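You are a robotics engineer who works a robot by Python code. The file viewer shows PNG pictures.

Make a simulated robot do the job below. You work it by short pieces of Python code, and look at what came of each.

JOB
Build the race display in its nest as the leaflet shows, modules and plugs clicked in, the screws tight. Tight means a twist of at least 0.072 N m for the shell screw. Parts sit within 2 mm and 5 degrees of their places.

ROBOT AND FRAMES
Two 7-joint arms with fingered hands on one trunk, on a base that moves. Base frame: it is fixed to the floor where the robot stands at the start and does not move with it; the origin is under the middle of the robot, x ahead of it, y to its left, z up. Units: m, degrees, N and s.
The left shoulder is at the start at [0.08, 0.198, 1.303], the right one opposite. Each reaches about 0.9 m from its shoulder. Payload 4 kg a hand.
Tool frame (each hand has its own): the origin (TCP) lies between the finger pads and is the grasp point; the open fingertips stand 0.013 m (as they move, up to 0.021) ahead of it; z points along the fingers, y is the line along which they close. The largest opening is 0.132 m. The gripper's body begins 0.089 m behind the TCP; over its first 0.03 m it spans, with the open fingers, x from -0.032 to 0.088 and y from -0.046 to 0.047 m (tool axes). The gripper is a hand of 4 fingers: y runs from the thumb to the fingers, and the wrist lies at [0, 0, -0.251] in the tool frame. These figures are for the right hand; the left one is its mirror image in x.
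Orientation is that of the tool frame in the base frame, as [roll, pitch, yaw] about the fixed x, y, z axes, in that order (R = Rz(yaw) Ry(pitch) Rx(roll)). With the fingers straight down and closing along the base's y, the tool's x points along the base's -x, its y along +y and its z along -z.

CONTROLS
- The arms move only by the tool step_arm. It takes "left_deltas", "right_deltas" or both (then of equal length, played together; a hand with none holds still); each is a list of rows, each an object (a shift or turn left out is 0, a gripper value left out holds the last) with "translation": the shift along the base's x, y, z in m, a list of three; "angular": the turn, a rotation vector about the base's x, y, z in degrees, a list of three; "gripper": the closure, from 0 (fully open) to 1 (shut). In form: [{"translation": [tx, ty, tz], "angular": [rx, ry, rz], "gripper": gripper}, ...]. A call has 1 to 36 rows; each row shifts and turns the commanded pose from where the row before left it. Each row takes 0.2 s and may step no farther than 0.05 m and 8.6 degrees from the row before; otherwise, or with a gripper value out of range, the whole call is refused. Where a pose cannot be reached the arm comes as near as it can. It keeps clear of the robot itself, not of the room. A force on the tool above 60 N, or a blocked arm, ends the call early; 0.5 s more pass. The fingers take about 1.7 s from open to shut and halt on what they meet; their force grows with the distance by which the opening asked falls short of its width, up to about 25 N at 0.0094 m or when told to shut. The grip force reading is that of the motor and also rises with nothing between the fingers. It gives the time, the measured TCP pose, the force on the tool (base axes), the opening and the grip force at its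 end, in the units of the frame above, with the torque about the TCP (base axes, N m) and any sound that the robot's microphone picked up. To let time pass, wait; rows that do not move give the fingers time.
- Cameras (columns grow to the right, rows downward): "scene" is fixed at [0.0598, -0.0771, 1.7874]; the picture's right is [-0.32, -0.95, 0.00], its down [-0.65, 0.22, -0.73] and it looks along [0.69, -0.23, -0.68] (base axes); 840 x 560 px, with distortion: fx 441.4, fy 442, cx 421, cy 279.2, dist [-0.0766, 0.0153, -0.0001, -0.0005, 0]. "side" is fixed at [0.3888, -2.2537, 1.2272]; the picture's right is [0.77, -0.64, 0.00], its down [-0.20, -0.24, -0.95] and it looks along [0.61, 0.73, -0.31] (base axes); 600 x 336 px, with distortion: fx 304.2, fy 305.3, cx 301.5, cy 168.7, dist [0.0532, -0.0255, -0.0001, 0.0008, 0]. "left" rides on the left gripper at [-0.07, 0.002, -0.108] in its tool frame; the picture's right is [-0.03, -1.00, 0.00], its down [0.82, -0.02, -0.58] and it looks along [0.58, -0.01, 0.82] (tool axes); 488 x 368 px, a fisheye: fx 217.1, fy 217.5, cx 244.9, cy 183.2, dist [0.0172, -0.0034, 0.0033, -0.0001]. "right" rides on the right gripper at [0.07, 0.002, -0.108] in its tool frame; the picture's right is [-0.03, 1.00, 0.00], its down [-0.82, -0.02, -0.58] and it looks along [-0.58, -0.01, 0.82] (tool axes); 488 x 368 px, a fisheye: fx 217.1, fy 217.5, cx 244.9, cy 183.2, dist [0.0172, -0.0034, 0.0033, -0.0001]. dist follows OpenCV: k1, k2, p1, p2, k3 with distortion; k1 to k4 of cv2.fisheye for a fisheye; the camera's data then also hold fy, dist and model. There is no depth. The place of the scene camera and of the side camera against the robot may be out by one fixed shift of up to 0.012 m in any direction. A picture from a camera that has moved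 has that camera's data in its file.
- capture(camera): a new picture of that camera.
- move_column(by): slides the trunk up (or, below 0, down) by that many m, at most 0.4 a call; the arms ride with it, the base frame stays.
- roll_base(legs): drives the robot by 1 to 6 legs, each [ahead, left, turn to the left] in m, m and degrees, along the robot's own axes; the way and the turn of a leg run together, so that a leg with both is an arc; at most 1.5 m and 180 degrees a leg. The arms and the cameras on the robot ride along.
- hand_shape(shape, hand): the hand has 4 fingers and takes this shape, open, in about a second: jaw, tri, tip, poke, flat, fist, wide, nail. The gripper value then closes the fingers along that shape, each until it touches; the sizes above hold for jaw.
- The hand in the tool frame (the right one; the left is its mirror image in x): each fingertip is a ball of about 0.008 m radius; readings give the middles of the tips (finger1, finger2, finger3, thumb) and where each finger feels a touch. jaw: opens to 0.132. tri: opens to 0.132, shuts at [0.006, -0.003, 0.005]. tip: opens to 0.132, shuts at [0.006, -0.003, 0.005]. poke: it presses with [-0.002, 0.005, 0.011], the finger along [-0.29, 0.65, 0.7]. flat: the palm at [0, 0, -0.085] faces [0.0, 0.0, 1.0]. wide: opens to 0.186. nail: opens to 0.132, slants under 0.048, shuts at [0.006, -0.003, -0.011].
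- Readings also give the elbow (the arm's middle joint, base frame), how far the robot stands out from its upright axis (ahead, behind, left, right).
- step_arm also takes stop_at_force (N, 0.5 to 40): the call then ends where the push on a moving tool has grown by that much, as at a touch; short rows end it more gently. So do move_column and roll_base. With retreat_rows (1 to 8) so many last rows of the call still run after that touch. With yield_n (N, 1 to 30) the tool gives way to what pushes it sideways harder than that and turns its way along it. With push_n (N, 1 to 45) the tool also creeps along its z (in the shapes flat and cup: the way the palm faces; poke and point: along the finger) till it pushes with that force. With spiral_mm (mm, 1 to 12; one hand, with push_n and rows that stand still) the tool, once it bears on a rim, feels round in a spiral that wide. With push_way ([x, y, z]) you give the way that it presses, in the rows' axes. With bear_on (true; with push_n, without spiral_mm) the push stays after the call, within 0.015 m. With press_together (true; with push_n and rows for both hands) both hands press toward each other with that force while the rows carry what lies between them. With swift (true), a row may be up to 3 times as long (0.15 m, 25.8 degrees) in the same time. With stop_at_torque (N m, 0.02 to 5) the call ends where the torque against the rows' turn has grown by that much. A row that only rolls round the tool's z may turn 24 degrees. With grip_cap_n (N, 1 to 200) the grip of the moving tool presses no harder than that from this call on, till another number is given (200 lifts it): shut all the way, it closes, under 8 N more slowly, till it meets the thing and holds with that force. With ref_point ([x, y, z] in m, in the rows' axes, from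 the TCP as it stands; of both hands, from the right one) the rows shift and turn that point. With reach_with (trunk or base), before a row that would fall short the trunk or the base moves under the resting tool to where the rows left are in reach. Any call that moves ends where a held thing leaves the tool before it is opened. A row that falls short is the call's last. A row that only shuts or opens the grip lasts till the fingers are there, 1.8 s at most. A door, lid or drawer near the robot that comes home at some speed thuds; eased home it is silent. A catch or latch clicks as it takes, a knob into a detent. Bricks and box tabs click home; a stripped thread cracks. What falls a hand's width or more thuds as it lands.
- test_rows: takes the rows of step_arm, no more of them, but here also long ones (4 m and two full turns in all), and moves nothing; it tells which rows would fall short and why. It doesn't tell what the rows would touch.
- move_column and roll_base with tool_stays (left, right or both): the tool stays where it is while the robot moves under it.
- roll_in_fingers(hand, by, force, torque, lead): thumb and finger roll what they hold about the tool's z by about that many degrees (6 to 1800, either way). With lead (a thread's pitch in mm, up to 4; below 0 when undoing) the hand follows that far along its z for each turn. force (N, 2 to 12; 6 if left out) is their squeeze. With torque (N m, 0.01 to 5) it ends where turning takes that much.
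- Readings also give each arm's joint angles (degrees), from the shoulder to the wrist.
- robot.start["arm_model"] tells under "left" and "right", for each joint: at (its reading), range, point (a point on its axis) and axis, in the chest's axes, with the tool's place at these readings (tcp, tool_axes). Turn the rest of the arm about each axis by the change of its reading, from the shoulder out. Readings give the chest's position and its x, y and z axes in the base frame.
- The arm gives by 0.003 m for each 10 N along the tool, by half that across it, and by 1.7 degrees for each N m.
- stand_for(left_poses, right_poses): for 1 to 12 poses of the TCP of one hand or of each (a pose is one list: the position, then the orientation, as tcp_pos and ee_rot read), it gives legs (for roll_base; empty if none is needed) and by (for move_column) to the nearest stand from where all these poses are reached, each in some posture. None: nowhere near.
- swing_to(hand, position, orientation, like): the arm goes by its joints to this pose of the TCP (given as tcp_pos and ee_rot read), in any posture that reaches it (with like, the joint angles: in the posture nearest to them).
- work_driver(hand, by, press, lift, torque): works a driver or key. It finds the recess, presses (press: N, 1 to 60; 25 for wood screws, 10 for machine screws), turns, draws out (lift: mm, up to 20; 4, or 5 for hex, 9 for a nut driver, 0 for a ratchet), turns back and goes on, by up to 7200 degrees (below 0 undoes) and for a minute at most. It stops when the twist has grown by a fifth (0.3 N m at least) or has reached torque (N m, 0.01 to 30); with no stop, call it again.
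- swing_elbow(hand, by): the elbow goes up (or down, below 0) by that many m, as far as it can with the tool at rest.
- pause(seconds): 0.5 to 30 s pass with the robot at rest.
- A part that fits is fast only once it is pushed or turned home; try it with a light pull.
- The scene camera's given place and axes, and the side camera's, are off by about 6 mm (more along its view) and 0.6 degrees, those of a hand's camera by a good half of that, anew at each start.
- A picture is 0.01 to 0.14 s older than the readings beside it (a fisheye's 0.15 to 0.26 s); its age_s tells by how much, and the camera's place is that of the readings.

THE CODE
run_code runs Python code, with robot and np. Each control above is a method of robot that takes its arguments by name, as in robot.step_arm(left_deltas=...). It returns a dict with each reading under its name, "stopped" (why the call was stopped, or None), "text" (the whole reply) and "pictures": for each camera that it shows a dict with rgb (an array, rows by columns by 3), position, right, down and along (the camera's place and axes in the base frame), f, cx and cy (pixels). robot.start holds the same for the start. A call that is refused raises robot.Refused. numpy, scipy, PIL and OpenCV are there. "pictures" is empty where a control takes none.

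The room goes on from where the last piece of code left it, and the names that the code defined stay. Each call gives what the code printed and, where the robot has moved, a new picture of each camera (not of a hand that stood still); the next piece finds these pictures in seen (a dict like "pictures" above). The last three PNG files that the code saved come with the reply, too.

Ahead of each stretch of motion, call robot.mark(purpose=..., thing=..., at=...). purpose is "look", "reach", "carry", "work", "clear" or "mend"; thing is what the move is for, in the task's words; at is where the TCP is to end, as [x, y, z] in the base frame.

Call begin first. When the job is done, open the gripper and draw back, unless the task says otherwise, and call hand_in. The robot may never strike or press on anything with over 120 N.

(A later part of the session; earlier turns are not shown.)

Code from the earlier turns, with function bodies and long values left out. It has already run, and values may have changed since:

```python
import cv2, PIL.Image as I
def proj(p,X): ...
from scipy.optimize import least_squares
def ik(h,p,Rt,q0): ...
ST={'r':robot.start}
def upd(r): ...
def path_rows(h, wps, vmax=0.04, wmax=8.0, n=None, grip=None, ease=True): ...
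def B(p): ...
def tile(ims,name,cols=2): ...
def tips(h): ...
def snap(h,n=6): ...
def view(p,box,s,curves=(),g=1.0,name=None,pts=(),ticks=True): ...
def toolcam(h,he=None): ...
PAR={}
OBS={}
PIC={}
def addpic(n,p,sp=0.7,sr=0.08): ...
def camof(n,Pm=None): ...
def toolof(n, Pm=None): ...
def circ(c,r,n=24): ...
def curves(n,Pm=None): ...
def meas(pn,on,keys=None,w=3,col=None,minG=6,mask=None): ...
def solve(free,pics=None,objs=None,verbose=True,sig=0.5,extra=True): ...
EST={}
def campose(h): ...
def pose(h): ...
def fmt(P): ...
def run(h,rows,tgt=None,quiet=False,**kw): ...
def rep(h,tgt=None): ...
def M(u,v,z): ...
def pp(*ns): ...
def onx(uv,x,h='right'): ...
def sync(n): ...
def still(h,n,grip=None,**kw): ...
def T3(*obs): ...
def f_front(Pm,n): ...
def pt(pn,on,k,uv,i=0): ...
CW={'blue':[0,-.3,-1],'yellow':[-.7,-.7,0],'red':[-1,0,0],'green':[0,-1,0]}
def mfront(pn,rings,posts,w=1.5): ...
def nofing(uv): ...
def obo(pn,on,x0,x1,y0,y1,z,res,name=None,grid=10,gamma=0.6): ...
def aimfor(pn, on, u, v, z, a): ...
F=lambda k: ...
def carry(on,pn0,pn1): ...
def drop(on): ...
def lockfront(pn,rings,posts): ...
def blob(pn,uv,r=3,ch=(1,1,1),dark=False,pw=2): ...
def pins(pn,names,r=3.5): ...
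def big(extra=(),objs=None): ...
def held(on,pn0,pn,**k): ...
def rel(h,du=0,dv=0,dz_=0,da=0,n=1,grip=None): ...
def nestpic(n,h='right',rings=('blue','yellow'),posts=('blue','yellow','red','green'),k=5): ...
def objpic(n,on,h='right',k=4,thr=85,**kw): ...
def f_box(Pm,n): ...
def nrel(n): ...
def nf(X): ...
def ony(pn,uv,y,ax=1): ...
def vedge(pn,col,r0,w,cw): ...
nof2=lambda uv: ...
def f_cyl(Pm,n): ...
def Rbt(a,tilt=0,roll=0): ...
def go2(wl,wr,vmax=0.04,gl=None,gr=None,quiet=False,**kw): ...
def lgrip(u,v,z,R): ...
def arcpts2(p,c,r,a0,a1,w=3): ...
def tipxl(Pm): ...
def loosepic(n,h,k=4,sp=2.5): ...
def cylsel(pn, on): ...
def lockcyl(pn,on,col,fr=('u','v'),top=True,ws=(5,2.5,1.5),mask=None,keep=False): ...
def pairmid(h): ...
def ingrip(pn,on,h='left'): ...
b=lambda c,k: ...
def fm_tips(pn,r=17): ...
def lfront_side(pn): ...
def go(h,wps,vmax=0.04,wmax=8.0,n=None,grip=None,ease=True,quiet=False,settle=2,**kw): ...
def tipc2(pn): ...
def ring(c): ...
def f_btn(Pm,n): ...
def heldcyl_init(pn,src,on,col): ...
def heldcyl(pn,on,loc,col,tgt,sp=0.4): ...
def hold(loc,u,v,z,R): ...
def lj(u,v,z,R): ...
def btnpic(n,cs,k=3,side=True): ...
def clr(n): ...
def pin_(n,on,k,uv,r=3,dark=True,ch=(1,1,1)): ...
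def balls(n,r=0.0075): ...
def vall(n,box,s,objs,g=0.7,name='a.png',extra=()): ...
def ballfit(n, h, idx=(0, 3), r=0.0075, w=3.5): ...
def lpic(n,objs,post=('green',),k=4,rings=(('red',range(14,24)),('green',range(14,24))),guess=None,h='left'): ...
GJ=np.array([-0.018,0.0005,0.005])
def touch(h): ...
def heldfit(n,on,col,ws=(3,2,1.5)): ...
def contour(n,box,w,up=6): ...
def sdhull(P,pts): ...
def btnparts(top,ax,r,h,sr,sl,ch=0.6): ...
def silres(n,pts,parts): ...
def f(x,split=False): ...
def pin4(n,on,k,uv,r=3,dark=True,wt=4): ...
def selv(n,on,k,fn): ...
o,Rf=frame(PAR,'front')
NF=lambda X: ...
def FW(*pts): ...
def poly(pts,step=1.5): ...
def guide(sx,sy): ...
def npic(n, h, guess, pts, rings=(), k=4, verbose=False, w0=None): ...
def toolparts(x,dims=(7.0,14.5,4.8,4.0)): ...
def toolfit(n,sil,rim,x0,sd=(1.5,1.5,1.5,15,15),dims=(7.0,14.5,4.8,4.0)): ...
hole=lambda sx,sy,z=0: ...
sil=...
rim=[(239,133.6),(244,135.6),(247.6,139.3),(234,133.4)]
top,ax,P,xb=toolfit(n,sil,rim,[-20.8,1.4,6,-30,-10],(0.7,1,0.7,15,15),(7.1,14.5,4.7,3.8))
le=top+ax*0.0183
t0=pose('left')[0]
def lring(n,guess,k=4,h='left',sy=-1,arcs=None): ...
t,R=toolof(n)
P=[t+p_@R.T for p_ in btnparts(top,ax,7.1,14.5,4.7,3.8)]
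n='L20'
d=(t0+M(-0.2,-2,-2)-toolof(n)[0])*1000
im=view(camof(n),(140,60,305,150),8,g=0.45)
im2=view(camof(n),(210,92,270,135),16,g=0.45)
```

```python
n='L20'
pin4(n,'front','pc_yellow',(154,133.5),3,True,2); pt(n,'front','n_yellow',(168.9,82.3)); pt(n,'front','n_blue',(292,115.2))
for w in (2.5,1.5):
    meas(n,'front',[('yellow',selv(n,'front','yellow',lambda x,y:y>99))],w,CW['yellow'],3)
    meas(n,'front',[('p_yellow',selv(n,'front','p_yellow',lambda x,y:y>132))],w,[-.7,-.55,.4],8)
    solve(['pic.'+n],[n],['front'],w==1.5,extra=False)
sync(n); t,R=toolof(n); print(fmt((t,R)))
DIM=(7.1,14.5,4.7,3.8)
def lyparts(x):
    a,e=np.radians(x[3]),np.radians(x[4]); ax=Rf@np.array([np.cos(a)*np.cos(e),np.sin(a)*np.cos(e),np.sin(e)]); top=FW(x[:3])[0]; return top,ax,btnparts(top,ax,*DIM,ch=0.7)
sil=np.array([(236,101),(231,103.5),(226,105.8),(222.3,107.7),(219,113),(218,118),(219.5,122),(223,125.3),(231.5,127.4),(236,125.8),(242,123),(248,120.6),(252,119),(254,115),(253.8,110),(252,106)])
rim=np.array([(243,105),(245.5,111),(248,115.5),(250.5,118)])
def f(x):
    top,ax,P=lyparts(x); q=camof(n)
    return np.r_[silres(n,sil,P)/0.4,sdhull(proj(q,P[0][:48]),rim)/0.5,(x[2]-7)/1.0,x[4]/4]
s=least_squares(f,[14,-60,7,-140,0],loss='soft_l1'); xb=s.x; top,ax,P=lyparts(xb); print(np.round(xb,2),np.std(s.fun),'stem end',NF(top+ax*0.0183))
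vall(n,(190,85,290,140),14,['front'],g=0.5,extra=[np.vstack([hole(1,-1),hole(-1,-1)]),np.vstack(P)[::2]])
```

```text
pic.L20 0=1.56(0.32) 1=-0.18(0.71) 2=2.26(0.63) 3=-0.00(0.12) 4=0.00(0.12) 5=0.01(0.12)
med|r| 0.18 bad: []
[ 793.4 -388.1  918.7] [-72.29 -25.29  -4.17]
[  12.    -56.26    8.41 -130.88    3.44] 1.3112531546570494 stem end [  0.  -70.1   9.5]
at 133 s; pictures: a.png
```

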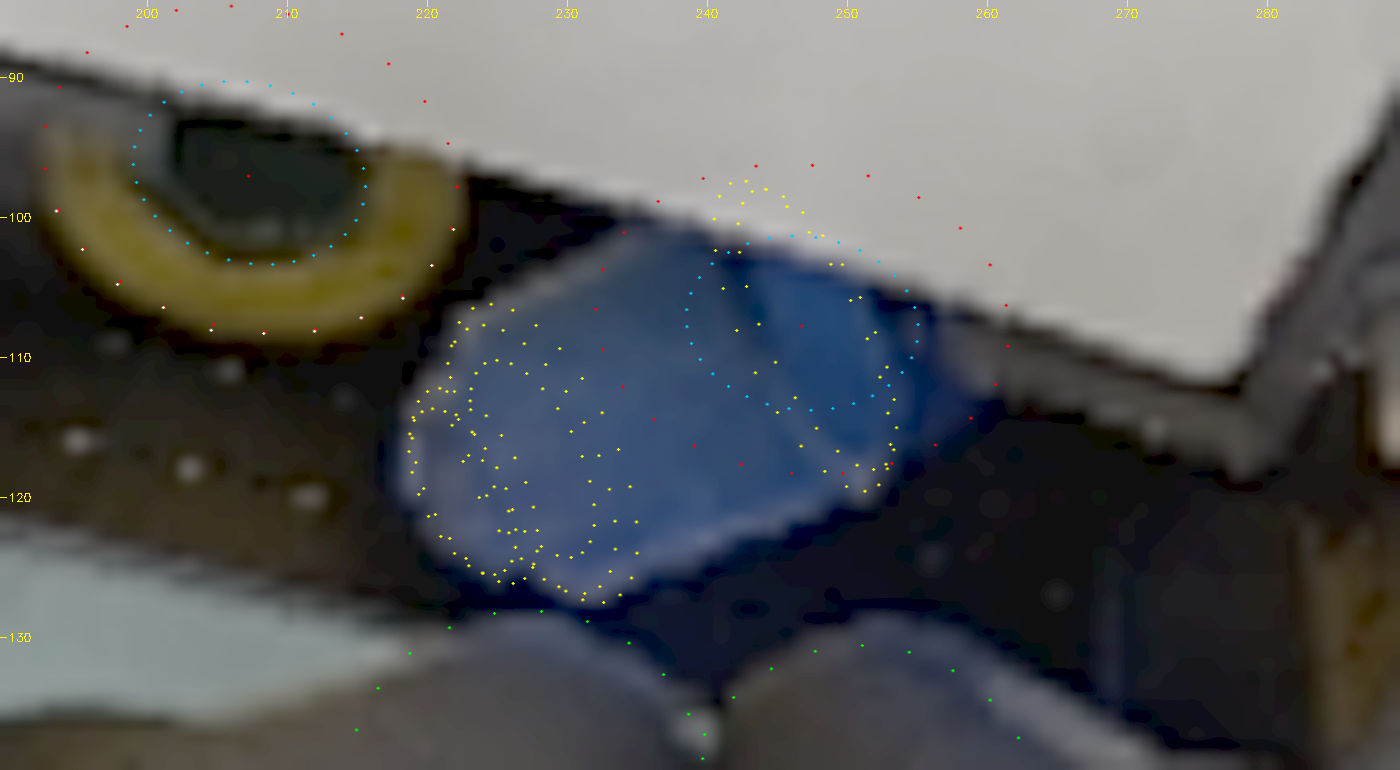

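```python
print(onx([(175,142),(300,148),(128,172)],-0.027,'left'), PIC['L12']['tips'][[0,3]]*1000)
print(onx([(171,142.5),(302,148.5),(125,173.5)],-0.027,'left'), PIC['L13']['tips'][[0,3]]*1000)
print(onx([(181,142.5),(288,148)],-0.027,'left'), PIC['L14']['tips'][[0,3]]*1000)
print(onx([(181,141),(285,145),(135,171)],-0.027,'left'), PIC['L17']['tips'][[0,3]]*1000)
print(onx([(189,198),(293,200)],0.009,'left'))
view(camof('L13'),(80,110,400,300),5,g=0.5,name='a.png')
```

```text
[[-27.      32.2513 -14.2759]
 [-27.     -28.7926 -18.0221]
 [-27.      44.9589 -42.2355]] [[-17.9  18.9   5.8]
 [-17.5 -20.4   5.9]]
[[-27.      34.216  -14.8069]
 [-27.     -29.6919 -18.4544]
 [-27.      45.8574 -43.3724]] [[-18.   20.3   4.9]
 [-17.5 -20.4   5.9]]
[[-27.      28.9141 -14.9437]
 [-27.     -22.7917 -18.6825]] [[-18.4  14.9   5.2]
 [-18.3 -13.    6.1]]
[[-27.      29.4024 -13.1557]
 [-27.     -21.8392 -15.4988]
 [-27.      41.9528 -41.4334]] [[-17.8  13.2   4.6]
 [-18.3 -10.8   4.6]]
[[  9.      29.3995 -13.7385]
 [  9.     -31.638  -13.1695]]
at 133 s; pictures: a.png
```

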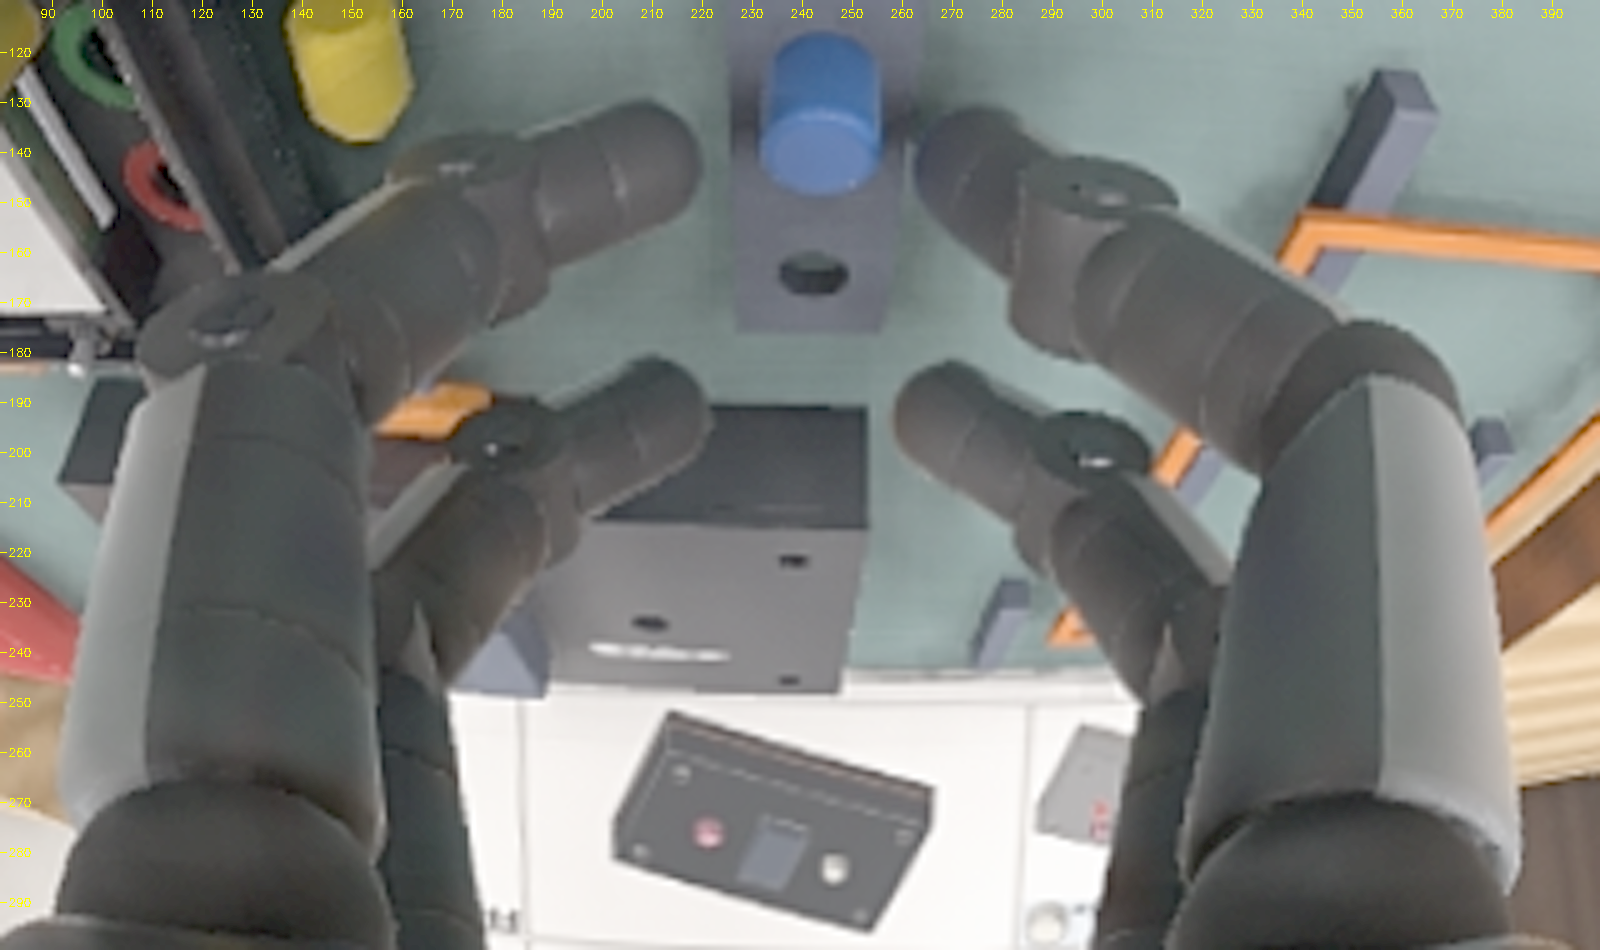

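```python
def fspheres(yp,ym=None):
    # jaw: spheres (x,y,z,r) in tool mm for the four fingers; yp: active (x=-18) tip half distance, ym: other pair
    out=[]; ym=yp if ym is None else ym
    for x,y in ((-18,yp),(18,ym)):
        dy=np.interp(y,[8,13,20,35,74],[17,15.5,13,9,-5]); D=np.array([y+dy,5-np.sqrt(24**2-dy**2)]); Pp=np.array([np.interp(y,[8,20,35,74],[41,46,51,60]),np.interp(y,[8,74],[-41,-49])]); T=np.array([y,5.])
        for sg in (1,-1):
            for f in np.linspace(0,0.85,7): p=T+(D-T)*f; out.append((x,sg*p[0],p[1],8))
            out.append((x,sg*D[0],D[1],9.5))
            for f in np.linspace(0.2,0.9,6): p=D+(Pp-D)*f; out.append((x,sg*p[0],p[1],9))
            out.append((x,sg*Pp[0],Pp[1],12))
    return np.array(out)
def sd_box(P,lo,hi):
    lo,hi=np.minimum(lo,hi),np.maximum(lo,hi); d=np.maximum(lo-P,P-hi); return np.linalg.norm(np.maximum(d,0),axis=1)+np.minimum(d.max(1),0)
def sd_cyl(P,c,r,top,bot=-12):
    d=np.c_[np.hypot(P[:,0]-c[0],P[:,1]-c[1])-r,np.maximum(P[:,2]-top,bot-P[:,2])]; return np.linalg.norm(np.maximum(d,0),axis=1)+np.minimum(d.max(1),0)
def nest_sd(P,btns=()):
    Q=np.c_[np.abs(P[:,0]),np.abs(P[:,1]),P[:,2]]; A=np.array
    D={'post':sd_cyl(Q,(36.2,70.1),5.4,32.2),'pin':np.minimum(sd_cyl(Q,(32.3,42.1),1.6,20.1),sd_cyl(Q,(32.3,42.1),3.2,15)),
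       'guide':np.minimum(sd_box(Q,A([15.7,49.4,0]),A([30.4,52.4,13])),sd_box(Q,A([27.4,37.5,0]),A([30.4,52.4,13]))),
       'stack':sd_box(Q,A([-1,-1,0]),A([27,49,12.5])),'lip':np.minimum(sd_box(Q,A([-1,75.3,-12]),A([50,82,11.4])),sd_box(Q,A([42.2,-1,-12]),A([50,82,11.4]))),
       'floor':sd_box(Q,A([-1,-1,-12]),A([50,82,0])),'block':np.minimum(sd_box(Q,A([23,82,-12]),A([62,94.5,3])),sd_box(Q,A([50,50,-12]),A([62,94.5,3]))),'mat':P[:,2]+11.5}
    for i,c in enumerate(btns): D[f'btn{i}']=sd_cyl(P,c,7.1,14.5,0)
    return D
def clear(mid,R,yp,ym=None,btns=(),lim=4,act=-18):
    S=fspheres(yp,ym) if act<0 else fspheres(yp if ym is None else ym,yp); P=np.array(mid)+(S[:,:3]-[act,0,5])@(Rf.T@R).T
    return {k:round(float((v-S[:,3]).min()),1) for k,v in nest_sd(P,btns).items() if (v-S[:,3]).min()<lim}
print('corners',NF(P[0][48:96]).max(0),NF(P[0][48:96]).min(0))
for yaw in (-95,-90,-85,-80):
  for lean in (-20,-25,-30):
    print(yaw,lean,'open',clear((7.2,-63,8.2),Rbt(yaw,lean),21),'shut',clear((7.2,-63,8.2),Rbt(yaw,lean),17,8))
r=ST['r']; ch=np.array(r['chest position']); CA=np.array(r['chest axes'])
def ikw(h,pos,R,q0=None):
    r=ST['r']; ch=np.array(r['chest position']); CA=np.array(r['chest axes']); q,e=ik(h,CA@(pos-ch),CA@R,r[h+'_joint angles'] if q0 is None else q0); return np.round(q,1),round(e,2)
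for nm,(u,v,z),Rr in (('trough',(783,-369,890),Rbt(-88,-25)),('holder',(788,-146,885),Rbt(-120,-25)),('holder',(774,-146,893),Rbt(-90,-20)),('chan',(772,-200,880),Rbt(-97,15)),('chan',(772,-200,880),Rbt(-97,0)),('yel',(763,-369,899),Rbt(-115,-20))):
    print(nm,ikw('right',M(u,v,z)-Rr@GJ,Rr))
print(ikw('left',*pose('left')),r['left_joint angles'])
```

```text
corners [ 16.9 -52.1  15.5] [  6.2 -61.4   1.4]
-95 -20 open {'post': -5.1, 'guide': -1.5, 'stack': 1.8, 'lip': 1.8, 'floor': 0.2} shut {'post': -3.7, 'guide': -1.3, 'stack': 2.0, 'lip': 3.0, 'floor': 0.2}
-95 -25 open {'post': -4.7, 'pin': 2.5, 'guide': -2.2, 'stack': 1.0, 'lip': 1.6, 'floor': 0.2} shut {'post': -2.9, 'pin': 4.0, 'guide': -2.0, 'stack': 1.3, 'lip': 3.0, 'floor': 0.2}
-95 -30 open {'post': -4.3, 'pin': 1.1, 'guide': -3.0, 'stack': 0.3, 'lip': 1.3, 'floor': 0.2} shut {'post': -2.4, 'pin': 2.7, 'guide': -2.7, 'stack': 0.4, 'lip': 3.0, 'floor': 0.2}
-90 -20 open {'post': -3.1, 'guide': 0.5, 'stack': 3.9, 'lip': 1.9, 'floor': 0.2} shut {'post': -1.6, 'guide': 0.1, 'stack': 3.9, 'floor': 0.2}
-90 -25 open {'post': -2.9, 'guide': -0.2, 'stack': 3.2, 'lip': 1.8, 'floor': 0.2} shut {'post': -1.0, 'pin': 3.9, 'guide': -0.6, 'stack': 3.1, 'floor': 0.2}
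-90 -30 open {'post': -2.7, 'pin': 2.7, 'guide': -1.0, 'stack': 2.2, 'lip': 1.6, 'floor': 0.2} shut {'post': -0.5, 'pin': 2.4, 'guide': -1.3, 'stack': 2.2, 'lip': 3.9, 'floor': 0.2}
-85 -20 open {'post': -1.3, 'pin': 4.0, 'guide': -1.6, 'stack': 2.7, 'lip': 2.3, 'floor': 0.2} shut {'post': 0.3, 'pin': 3.1, 'guide': -1.7, 'stack': 2.0, 'lip': 2.7, 'floor': 0.2}
-85 -25 open {'post': -1.2, 'pin': 2.7, 'guide': -2.1, 'stack': 2.3, 'lip': 2.2, 'floor': 0.2} shut {'post': 0.8, 'pin': 1.5, 'guide': -2.4, 'stack': 1.3, 'lip': 2.7, 'floor': 0.2}
-85 -30 open {'post': -1.2, 'pin': 1.2, 'guide': -2.7, 'stack': 1.8, 'lip': 2.1, 'floor': 0.2} shut {'post': 1.1, 'pin': -0.1, 'guide': -3.1, 'stack': 0.6, 'lip': 2.7, 'floor': 0.2}
-80 -20 open {'post': -3.4, 'pin': 1.7, 'guide': -3.7, 'stack': 0.6, 'lip': 0.5, 'floor': 0.2} shut {'post': -1.7, 'pin': 0.8, 'guide': -3.3, 'stack': 0.2, 'lip': 1.2, 'floor': 0.2}
-80 -25 open {'post': -2.1, 'pin': 0.4, 'guide': -4.2, 'stack': 0.2, 'lip': 0.5, 'floor': 0.2} shut {'post': -0.4, 'pin': -0.8, 'guide': -4.0, 'stack': -0.6, 'lip': 1.2, 'floor': 0.2}
-80 -30 open {'post': -1.1, 'pin': -1.1, 'guide': -4.7, 'stack': -0.3, 'lip': 0.5, 'floor': 0.2} shut {'post': 0.6, 'pin': -2.4, 'guide': -4.7, 'stack': -1.3, 'lip': 1.2, 'floor': 0.2}
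trough (array([-35.2, -10.2,  50.2,  53.7, 107.1, 136.3, -21.9]), np.float64(0.0))
holder (array([-48.8,  63.8, -12.1,  18.9, 137.4, 114.8,  41.5]), np.float64(12.37))
holder (array([-52.9,  34.9,  16.9,  33.1, 123.6, 125.8,   8.1]), np.float64(0.0))
chan (array([-36. , -11.2,  43.3,  63.5, 158.8, 103.1,  11.1]), np.float64(0.0))
chan (array([-42.2,   0. ,  39.5,  56.1, 140.4, 117.7,   9.8]), np.float64(0.0))
yel (array([-30.9, -12. ,  52.2,  56.3, 107.5, 148.4,  -7.5]), np.float64(0.0))
(array([-25.7,   4. ,   3.8,  99.8, 164. , 113.2,   8.9]), np.float64(0.0)) [-25.8, -2.3, 15.3, 93.5, 164.8, 111.5, 9.4]
at 133 s; pictures: none, as the robot has not moved
```

```python
REx=Rbt(-85,-17)
def rj(X,R,act=-1): return (np.array(X)-R@np.array([0.018*act,0,0.005]),R)
tl,Rl=pose('left')
wl=[(tl+M(0,8,45),Rbt(-72,-18)),(M(760,-200,995),Rbt(-70,-6)),(M(705,30,1000),Rbt(-70,0))]
tr=rj(FW((5,-63,44))[0],REx); pr=pose('right')
wr=[(pr[0]+M(8,8,0),None),tr]
robot.mark(purpose='mend',thing='blue button',at=tr[0].tolist())
a=path_rows('left',wl,0.04); b_=path_rows('right',wr,0.04,n=len(a)-3,grip=0.833); b_=rel('right',n=3,grip=0.833)+b_
print(len(a),len(b_)); print(robot.test_rows(left_deltas=a,right_deltas=b_)['text'])
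```

```text
13 13
every row is in reach
left fingertips at the last pose, as now bent (base frame): [[0.651, 0.234, 0.993], [0.673, 0.206, 0.993], [0.684, 0.213, 0.993], [0.662, 0.242, 0.993]]
right fingertips at the last pose, as now bent (base frame): [[0.831, -0.179, 0.946], [0.818, -0.147, 0.935], [0.884, -0.122, 0.935], [0.896, -0.154, 0.946]]
at 133 s; pictures: scene, side
```

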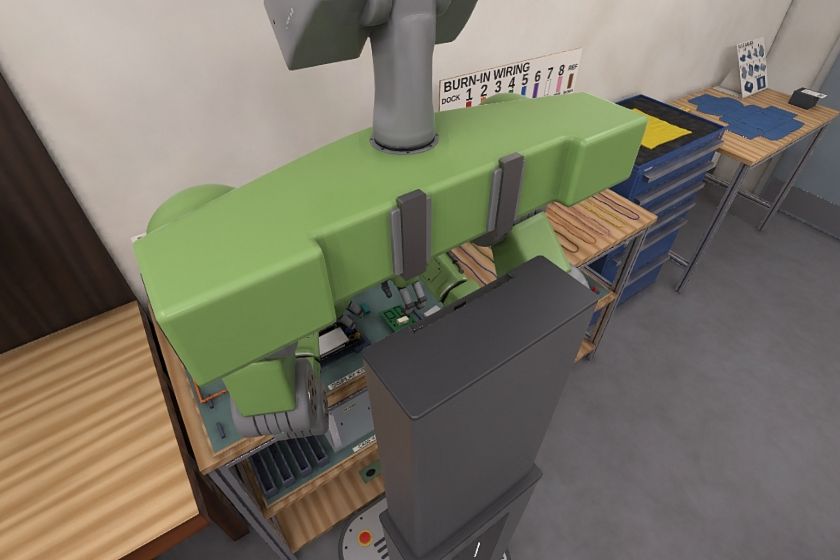

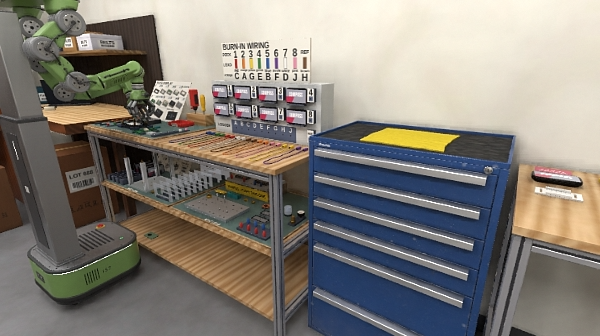

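```python
upd(robot.hand_shape(shape='jaw',hand='right'))
for i,w in enumerate(a): w['gripper']=1.0 if i<3 else 0.82
r=upd(robot.step_arm(left_deltas=a+rel('left',n=2),right_deltas=b_+rel('right',n=2),grip_cap_n=200))
for h in ('left','right'): EST[h]=campose(h); rep(h)
print(tips('right')*1000)
n='R47'; clr(n); loosepic(n,'right',6,1.5)
vall(n,(110,70,370,260),6,['front'],g=0.6,extra=[np.vstack(P)[::2]])
```

```text
t=136.9 left cam [702.2  32.9 994.4] [-69.92  -0.21  -0.26] | read [704.7  33.6 996. ] [-69.8  -0.4  -0.1]
   F [-0.3  0.7  0.1] T [0.02, -0.02, -0.01] open 0.0236 grip 0.0 q [30.4, -38.5, 67.2, 85.1, 117.8, 150.8, -72.9]
   > left_mean force: [0.18, 0.23, 0.06]
   > right_mean force: [-0.15, 0.05, -0.52]
t=136.9 right cam [ 782.8 -383.9  935. ] [-85.37 -16.94   0.17] | read [ 782.1 -383.5  934.1] [-85.3 -16.9   0.1]
   F [-0.1  0.3  1.1] T [0.0, -0.01, -0.01] open 0.0203 grip 0.1 q [-31.4, -18.9, 58.9, 60.6, 112.0, 137.5, -29.2]
   > left_mean force: [0.18, 0.23, 0.06]
   > right_mean force: [-0.15, 0.05, -0.52]
[[ 18.3  19.2   5.5]
 [-18.9  18.2   4.9]
 [-17.6 -19.3   4.5]
 [ 18.5 -18.4   5.1]]
at 137 s; pictures: scene, right, left, side, a.png
```

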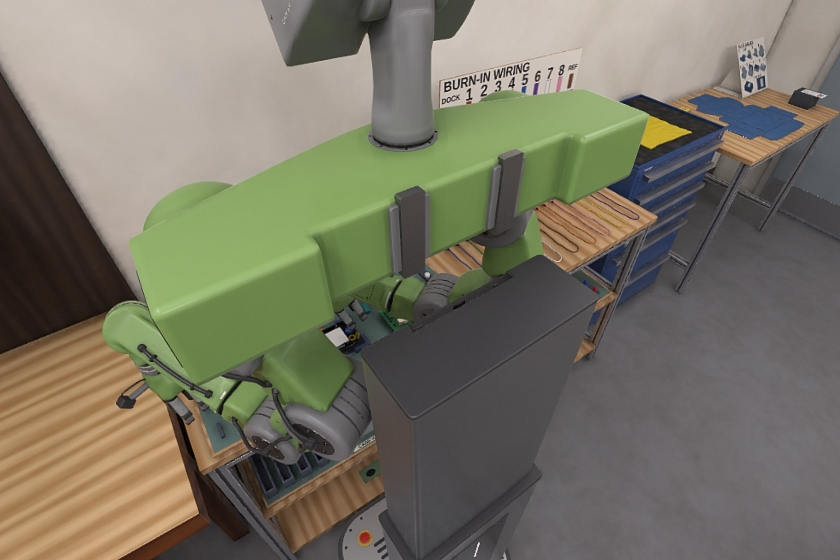

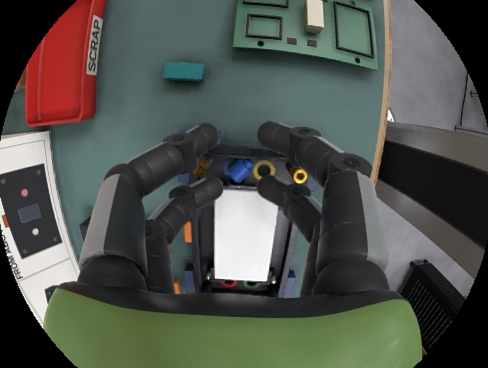

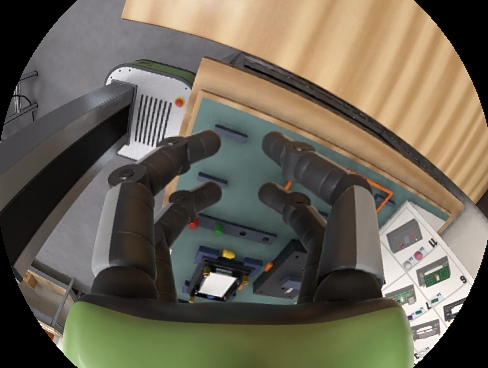

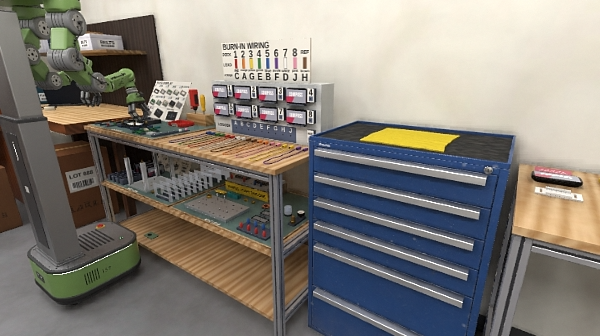

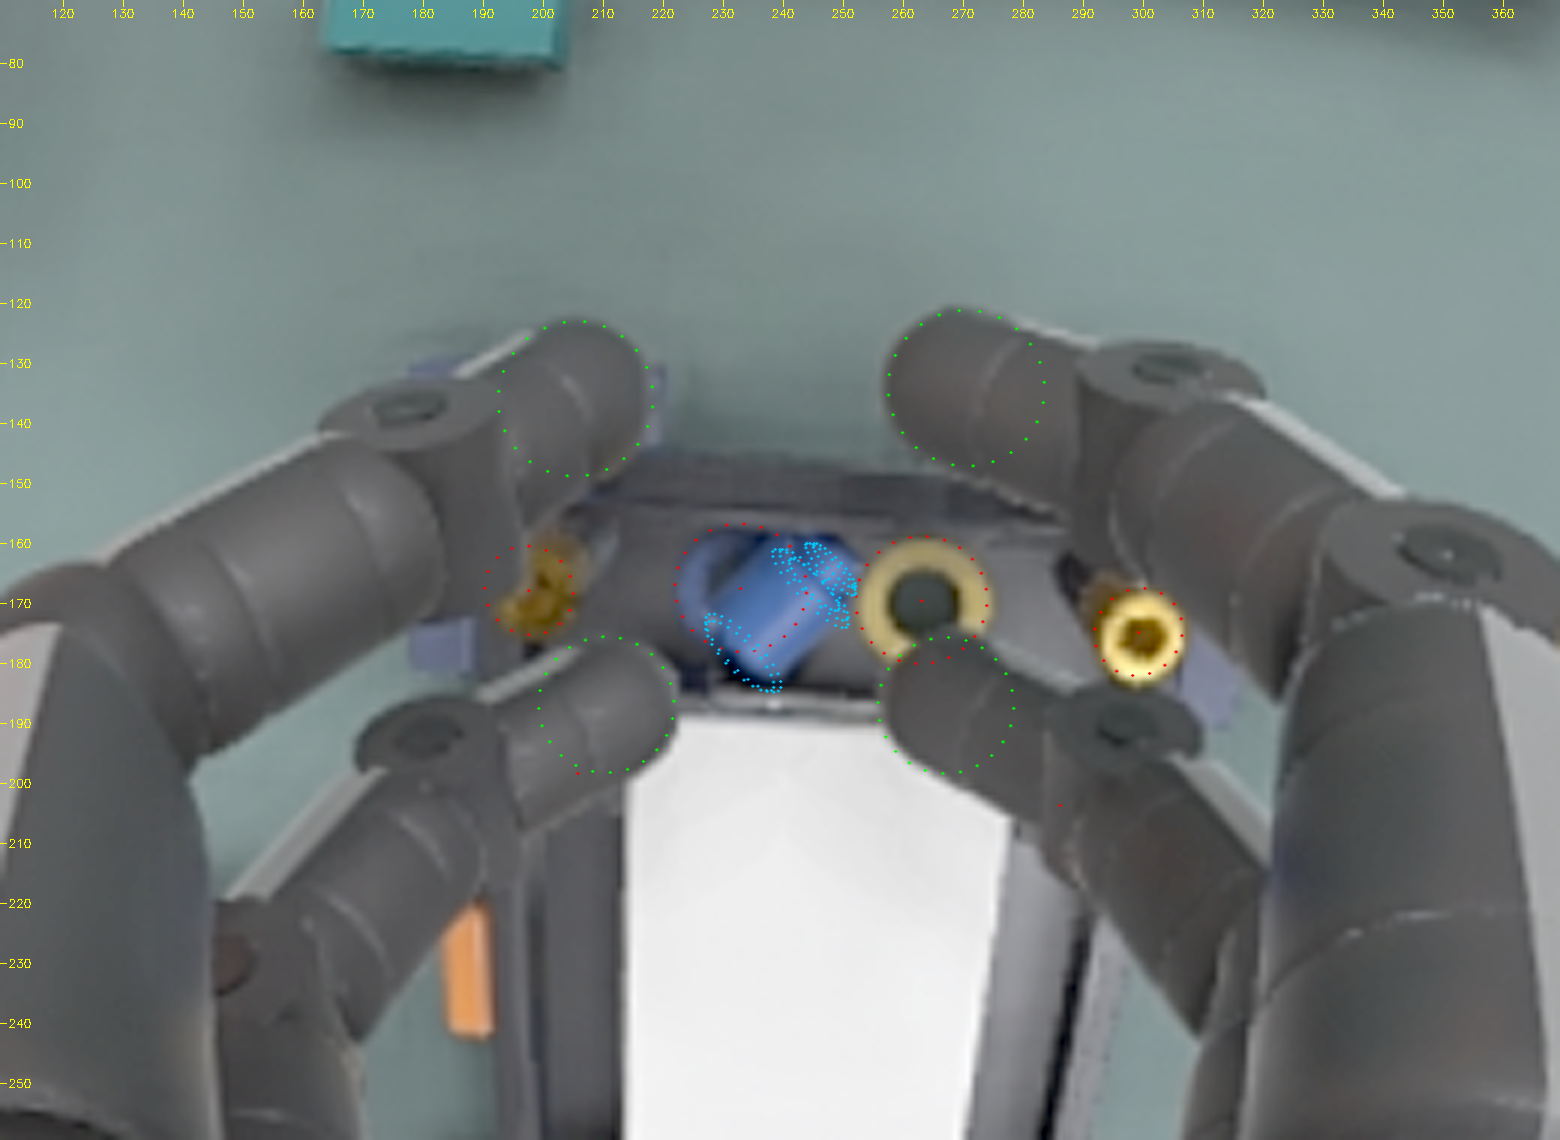

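```python
def free_uv(n,r=14.5):
    # mask of finger-free pixels from the capsule model
    p=PIC[n]; q=toolcam(p['hand']); m=np.zeros((368,488),np.uint8); T=p['tips']*1000
    for tp in T:
        y=abs(tp[1]); S=fspheres(y); S=S[(S[:,0]==-18)&(np.sign(S[:,1])==np.sign(tp[1]))].copy(); S[:,0]=np.sign(tp[0])*18
        for s_ in S:
            c=s_[:3]*1e-3; uv=proj(q,c)[0]; rr=(s_[3]+0.8)*1e-3/np.linalg.norm(c-q['position'])*q['f']; cv2.circle(m,tuple(np.round(uv).astype(int)),int(np.ceil(rr)),1,-1)
    p['fm']=m>0
def rpic(n,guess=None,rings=('yellow',),posts=('yellow',),k=6,h='right',new=True,ws=(3,2,1.5),extra=(),verbose=True):
    if new:
        clr(n); loosepic(n,h,k,1.5)
        if guess is not None:
            d=(guess-toolof(n)[0])*1000
            for i in range(3): PAR[f'pic.{n}.{i}']=d[i]
    free_uv(n)
    for w in ws:
        mfront(n,rings,posts,w)
        for e in extra: e(n,w)
        solve(['pic.'+n],[n],None,verbose and w==ws[-1],extra=False)
    sync(n); t,R=toolof(n); print(n,fmt((t,R)),'far pair mid',NF(t+R@np.array([-0.018 if h=='right' else 0.018,0,0.005])))
n='R47'; rpic(n,new=False)
pp('white'); 
tile([vall(n,(190,145,315,205),12,['front'],g=0.6,name=None),vall(n,(180,255,310,305),11,['front'],g=0.6,name=None)],'a.png',1)
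```

```text
pic.R47 0=0.77(0.47) 1=-0.32(0.48) 2=-0.16(1.22) 3=-0.02(0.12) 4=-0.01(0.12) 5=-0.01(0.12)
med|r| 0.19 bad: []
R47 [ 783.4 -384.5  934.8] [-85.38 -16.96   0.17] far pair mid [  6.2 -63.   43.2]
white {'u': 842.66, 'v': -670.22, 'z': 884.51, 'r': 7.42}
at 137 s; pictures: a.png
```

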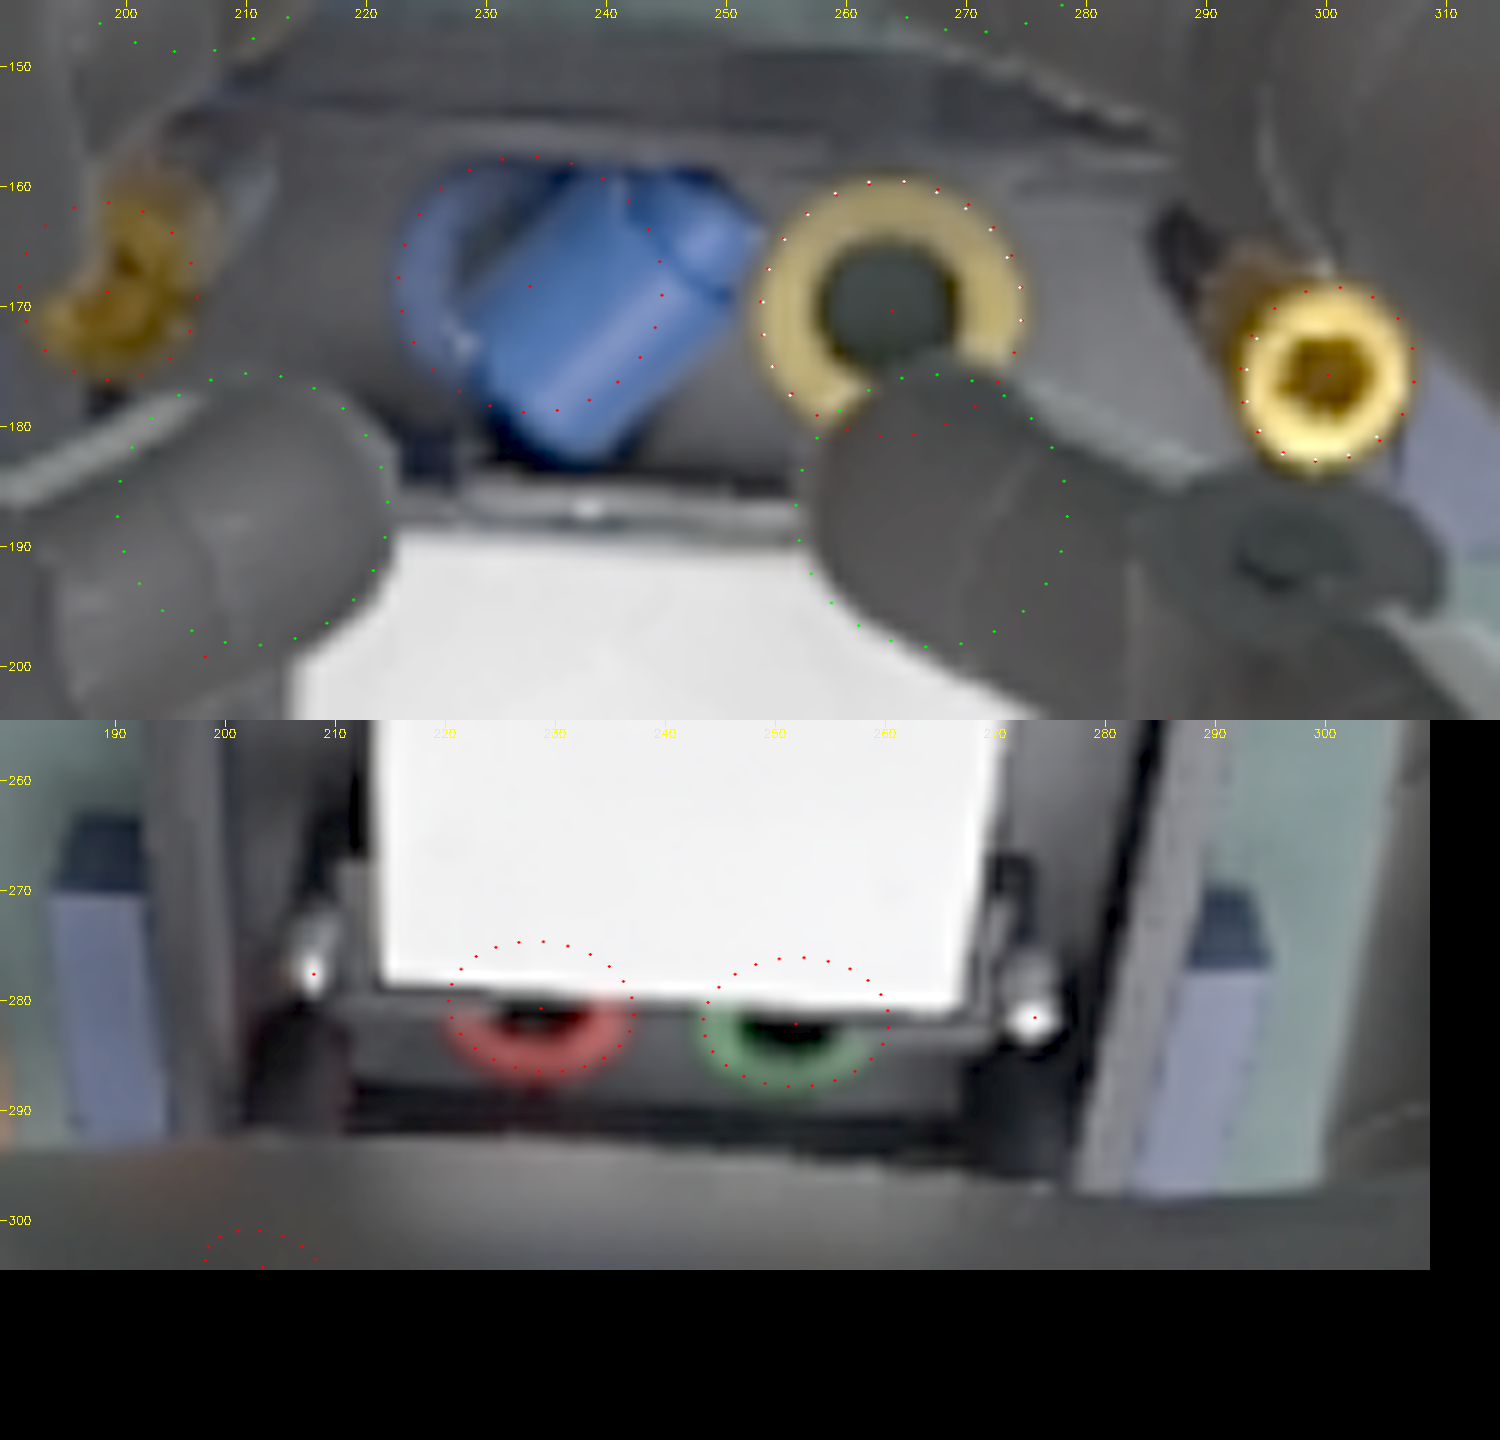

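```python
def farpins(*names):
    def e(n,w):
        for k in names:
            uv=proj(camof(n),curves('front')[k])[0]
            if 5<uv[0]<483 and 5<uv[1]<288: pt(n,'front',k,blob(n,uv,3,pw=2)); i,e_,nr=OBS[(n,'front',k)]; OBS[(n,'front',k)]=(np.tile(i,2),np.tile(e_,(2,1)),np.tile(nr,(2,1)))
    return e
n='R47'; rpic(n,new=False,extra=[farpins('n_red','n_green')])
silR=np.array([(250.5,169.8),(247,173.6),(243,178),(239.3,182),(236,182.7),(232.5,180),(229.5,176),(228.2,172),(230,168.5),(234,164),(238,159.8),(246,159),(249,161),(252,164),(252.4,166)])
def f(x):
    top,ax,P=lyparts(x); q=camof('L20')
    return np.r_[silres('L20',sil,P)/0.6,sdhull(proj(q,P[0][:48]),rim)/0.7,silres('R47',silR,P)/0.4,(x[2]-7)/2.0,x[4]/3]
s=least_squares(f,xb,loss='soft_l1'); xb=s.x; top,ax,P=lyparts(xb); print(np.round(xb,2),np.std(s.fun),'stem end',NF(top+ax*0.0183))
Q=NF(P[0]); print('corners',Q[Q[:,0].argmax()],Q[Q[:,0].argmin()], NF(P[1])[NF(P[1])[:,0].argmin()])
bf=ballfit(n,'right',idx=(1,2),r=0.0077); print(bf*1000)
vall(n,(205,150,285,205),16,['front'],g=0.6,extra=[np.vstack(P)[::2]])
```

```text
pic.R47 0=0.76(0.43) 1=-0.37(0.42) 2=0.02(0.76) 3=-0.01(0.11) 4=-0.01(0.12) 5=0.01(0.11)
med|r| 0.16 bad: []
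R47 [ 783.4 -384.5  935. ] [-85.36 -16.95   0.18] far pair mid [  6.2 -63.   43.4]
[  12.57  -57.94    6.63 -131.17    2.53] 1.3134970244986792 stem end [  0.5 -71.7   7.4]
corners [ 17.5 -63.1   6.6] [ -1.8 -63.6   7.3] [ -2.5 -68.1   7.4]
[[-18.      18.9463   3.6876]
 [-18.     -19.2314   2.9801]]
at 137 s; pictures: a.png
```

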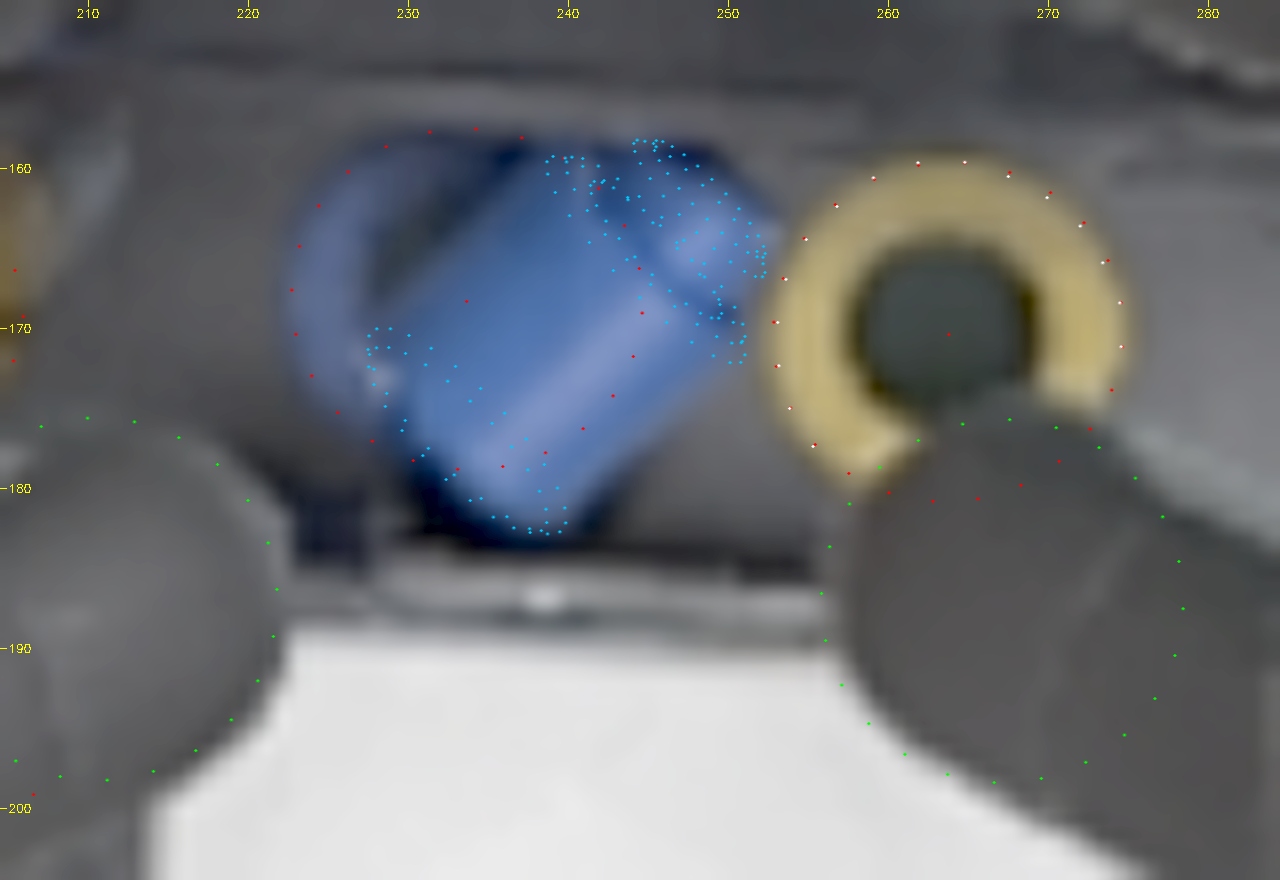

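```python
GF=np.array([-0.01905,-0.00015,0.0047])
def rf(X,R): return (np.array(X)-R@GF,R)
for mid in ((5.5,-62,34),(5.5,-62,27),(5.5,-62,21),(6.5,-62.6,15),(7.4,-63,9),(7.4,-63,8)):
    print(mid,clear(mid,REx,19,lim=2))
tg=rf(FW((5.8,-62.2,21))[0],REx)
go('right',[tg],vmax=0.008)
n='R48'; rpic(n,tg[0],extra=[farpins('n_red','n_green')]); t,R=toolof(n)
bf=ballfit(n,'right',idx=(1,2),r=0.0077); print(bf*1000,NF(t+R@GF))
vall(n,(185,150,310,220),12,['front'],g=0.6,extra=[np.vstack(P)[::2]])
```

```text
(5.5, -62, 34) {}
(5.5, -62, 27) {'post': 1.1}
(5.5, -62, 21) {'post': 1.0}
(6.5, -62.6, 15) {'post': -0.5, 'guide': 0.6}
(7.4, -63, 9) {'post': -0.8, 'guide': -1.1, 'floor': 1.0}
(7.4, -63, 8) {'post': -0.8, 'guide': -1.3, 'floor': -0.0}
t=138.1 right cam [ 781.5 -382.8  912.9] [-84.75 -17.09  -0.25] | read [ 782.8 -381.8  911.6] [-84.8 -17.1  -0.2] | aim [ 783.1 -384.8  912.6] [-85. -17.   0.]
   F [ 1.3  0.6 -0.1] T [0.02, 0.03, -0.03] open 0.0203 grip 0.0 q [-31.7, -16.8, 53.9, 60.6, 115.3, 133.1, -25.5]
   > left_mean force: [-0.43, -0.22, 0.0]
   > right_mean force: [0.72, 1.4, 0.78]
   > right_touch: [-, [-0.0133, 0.0374, -0.0037], -, -]
pic.R48 0=1.26(0.47) 1=0.91(0.49) 2=0.06(1.17) 3=0.01(0.12) 4=-0.02(0.12) 5=-0.01(0.12)
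med|r| 0.26 bad: [(('R48', 'front', 'p_yellow'), 0.7)]
R48 [ 783.  -382.3  913. ] [-84.77 -17.09  -0.23] far pair mid [  5.6 -60.8  21.3]
[[-18.      18.3253   3.6692]
 [-18.     -19.6076   3.3362]] [  5.6 -59.7  21.3]
at 138 s; pictures: scene, right, side, a.png
```

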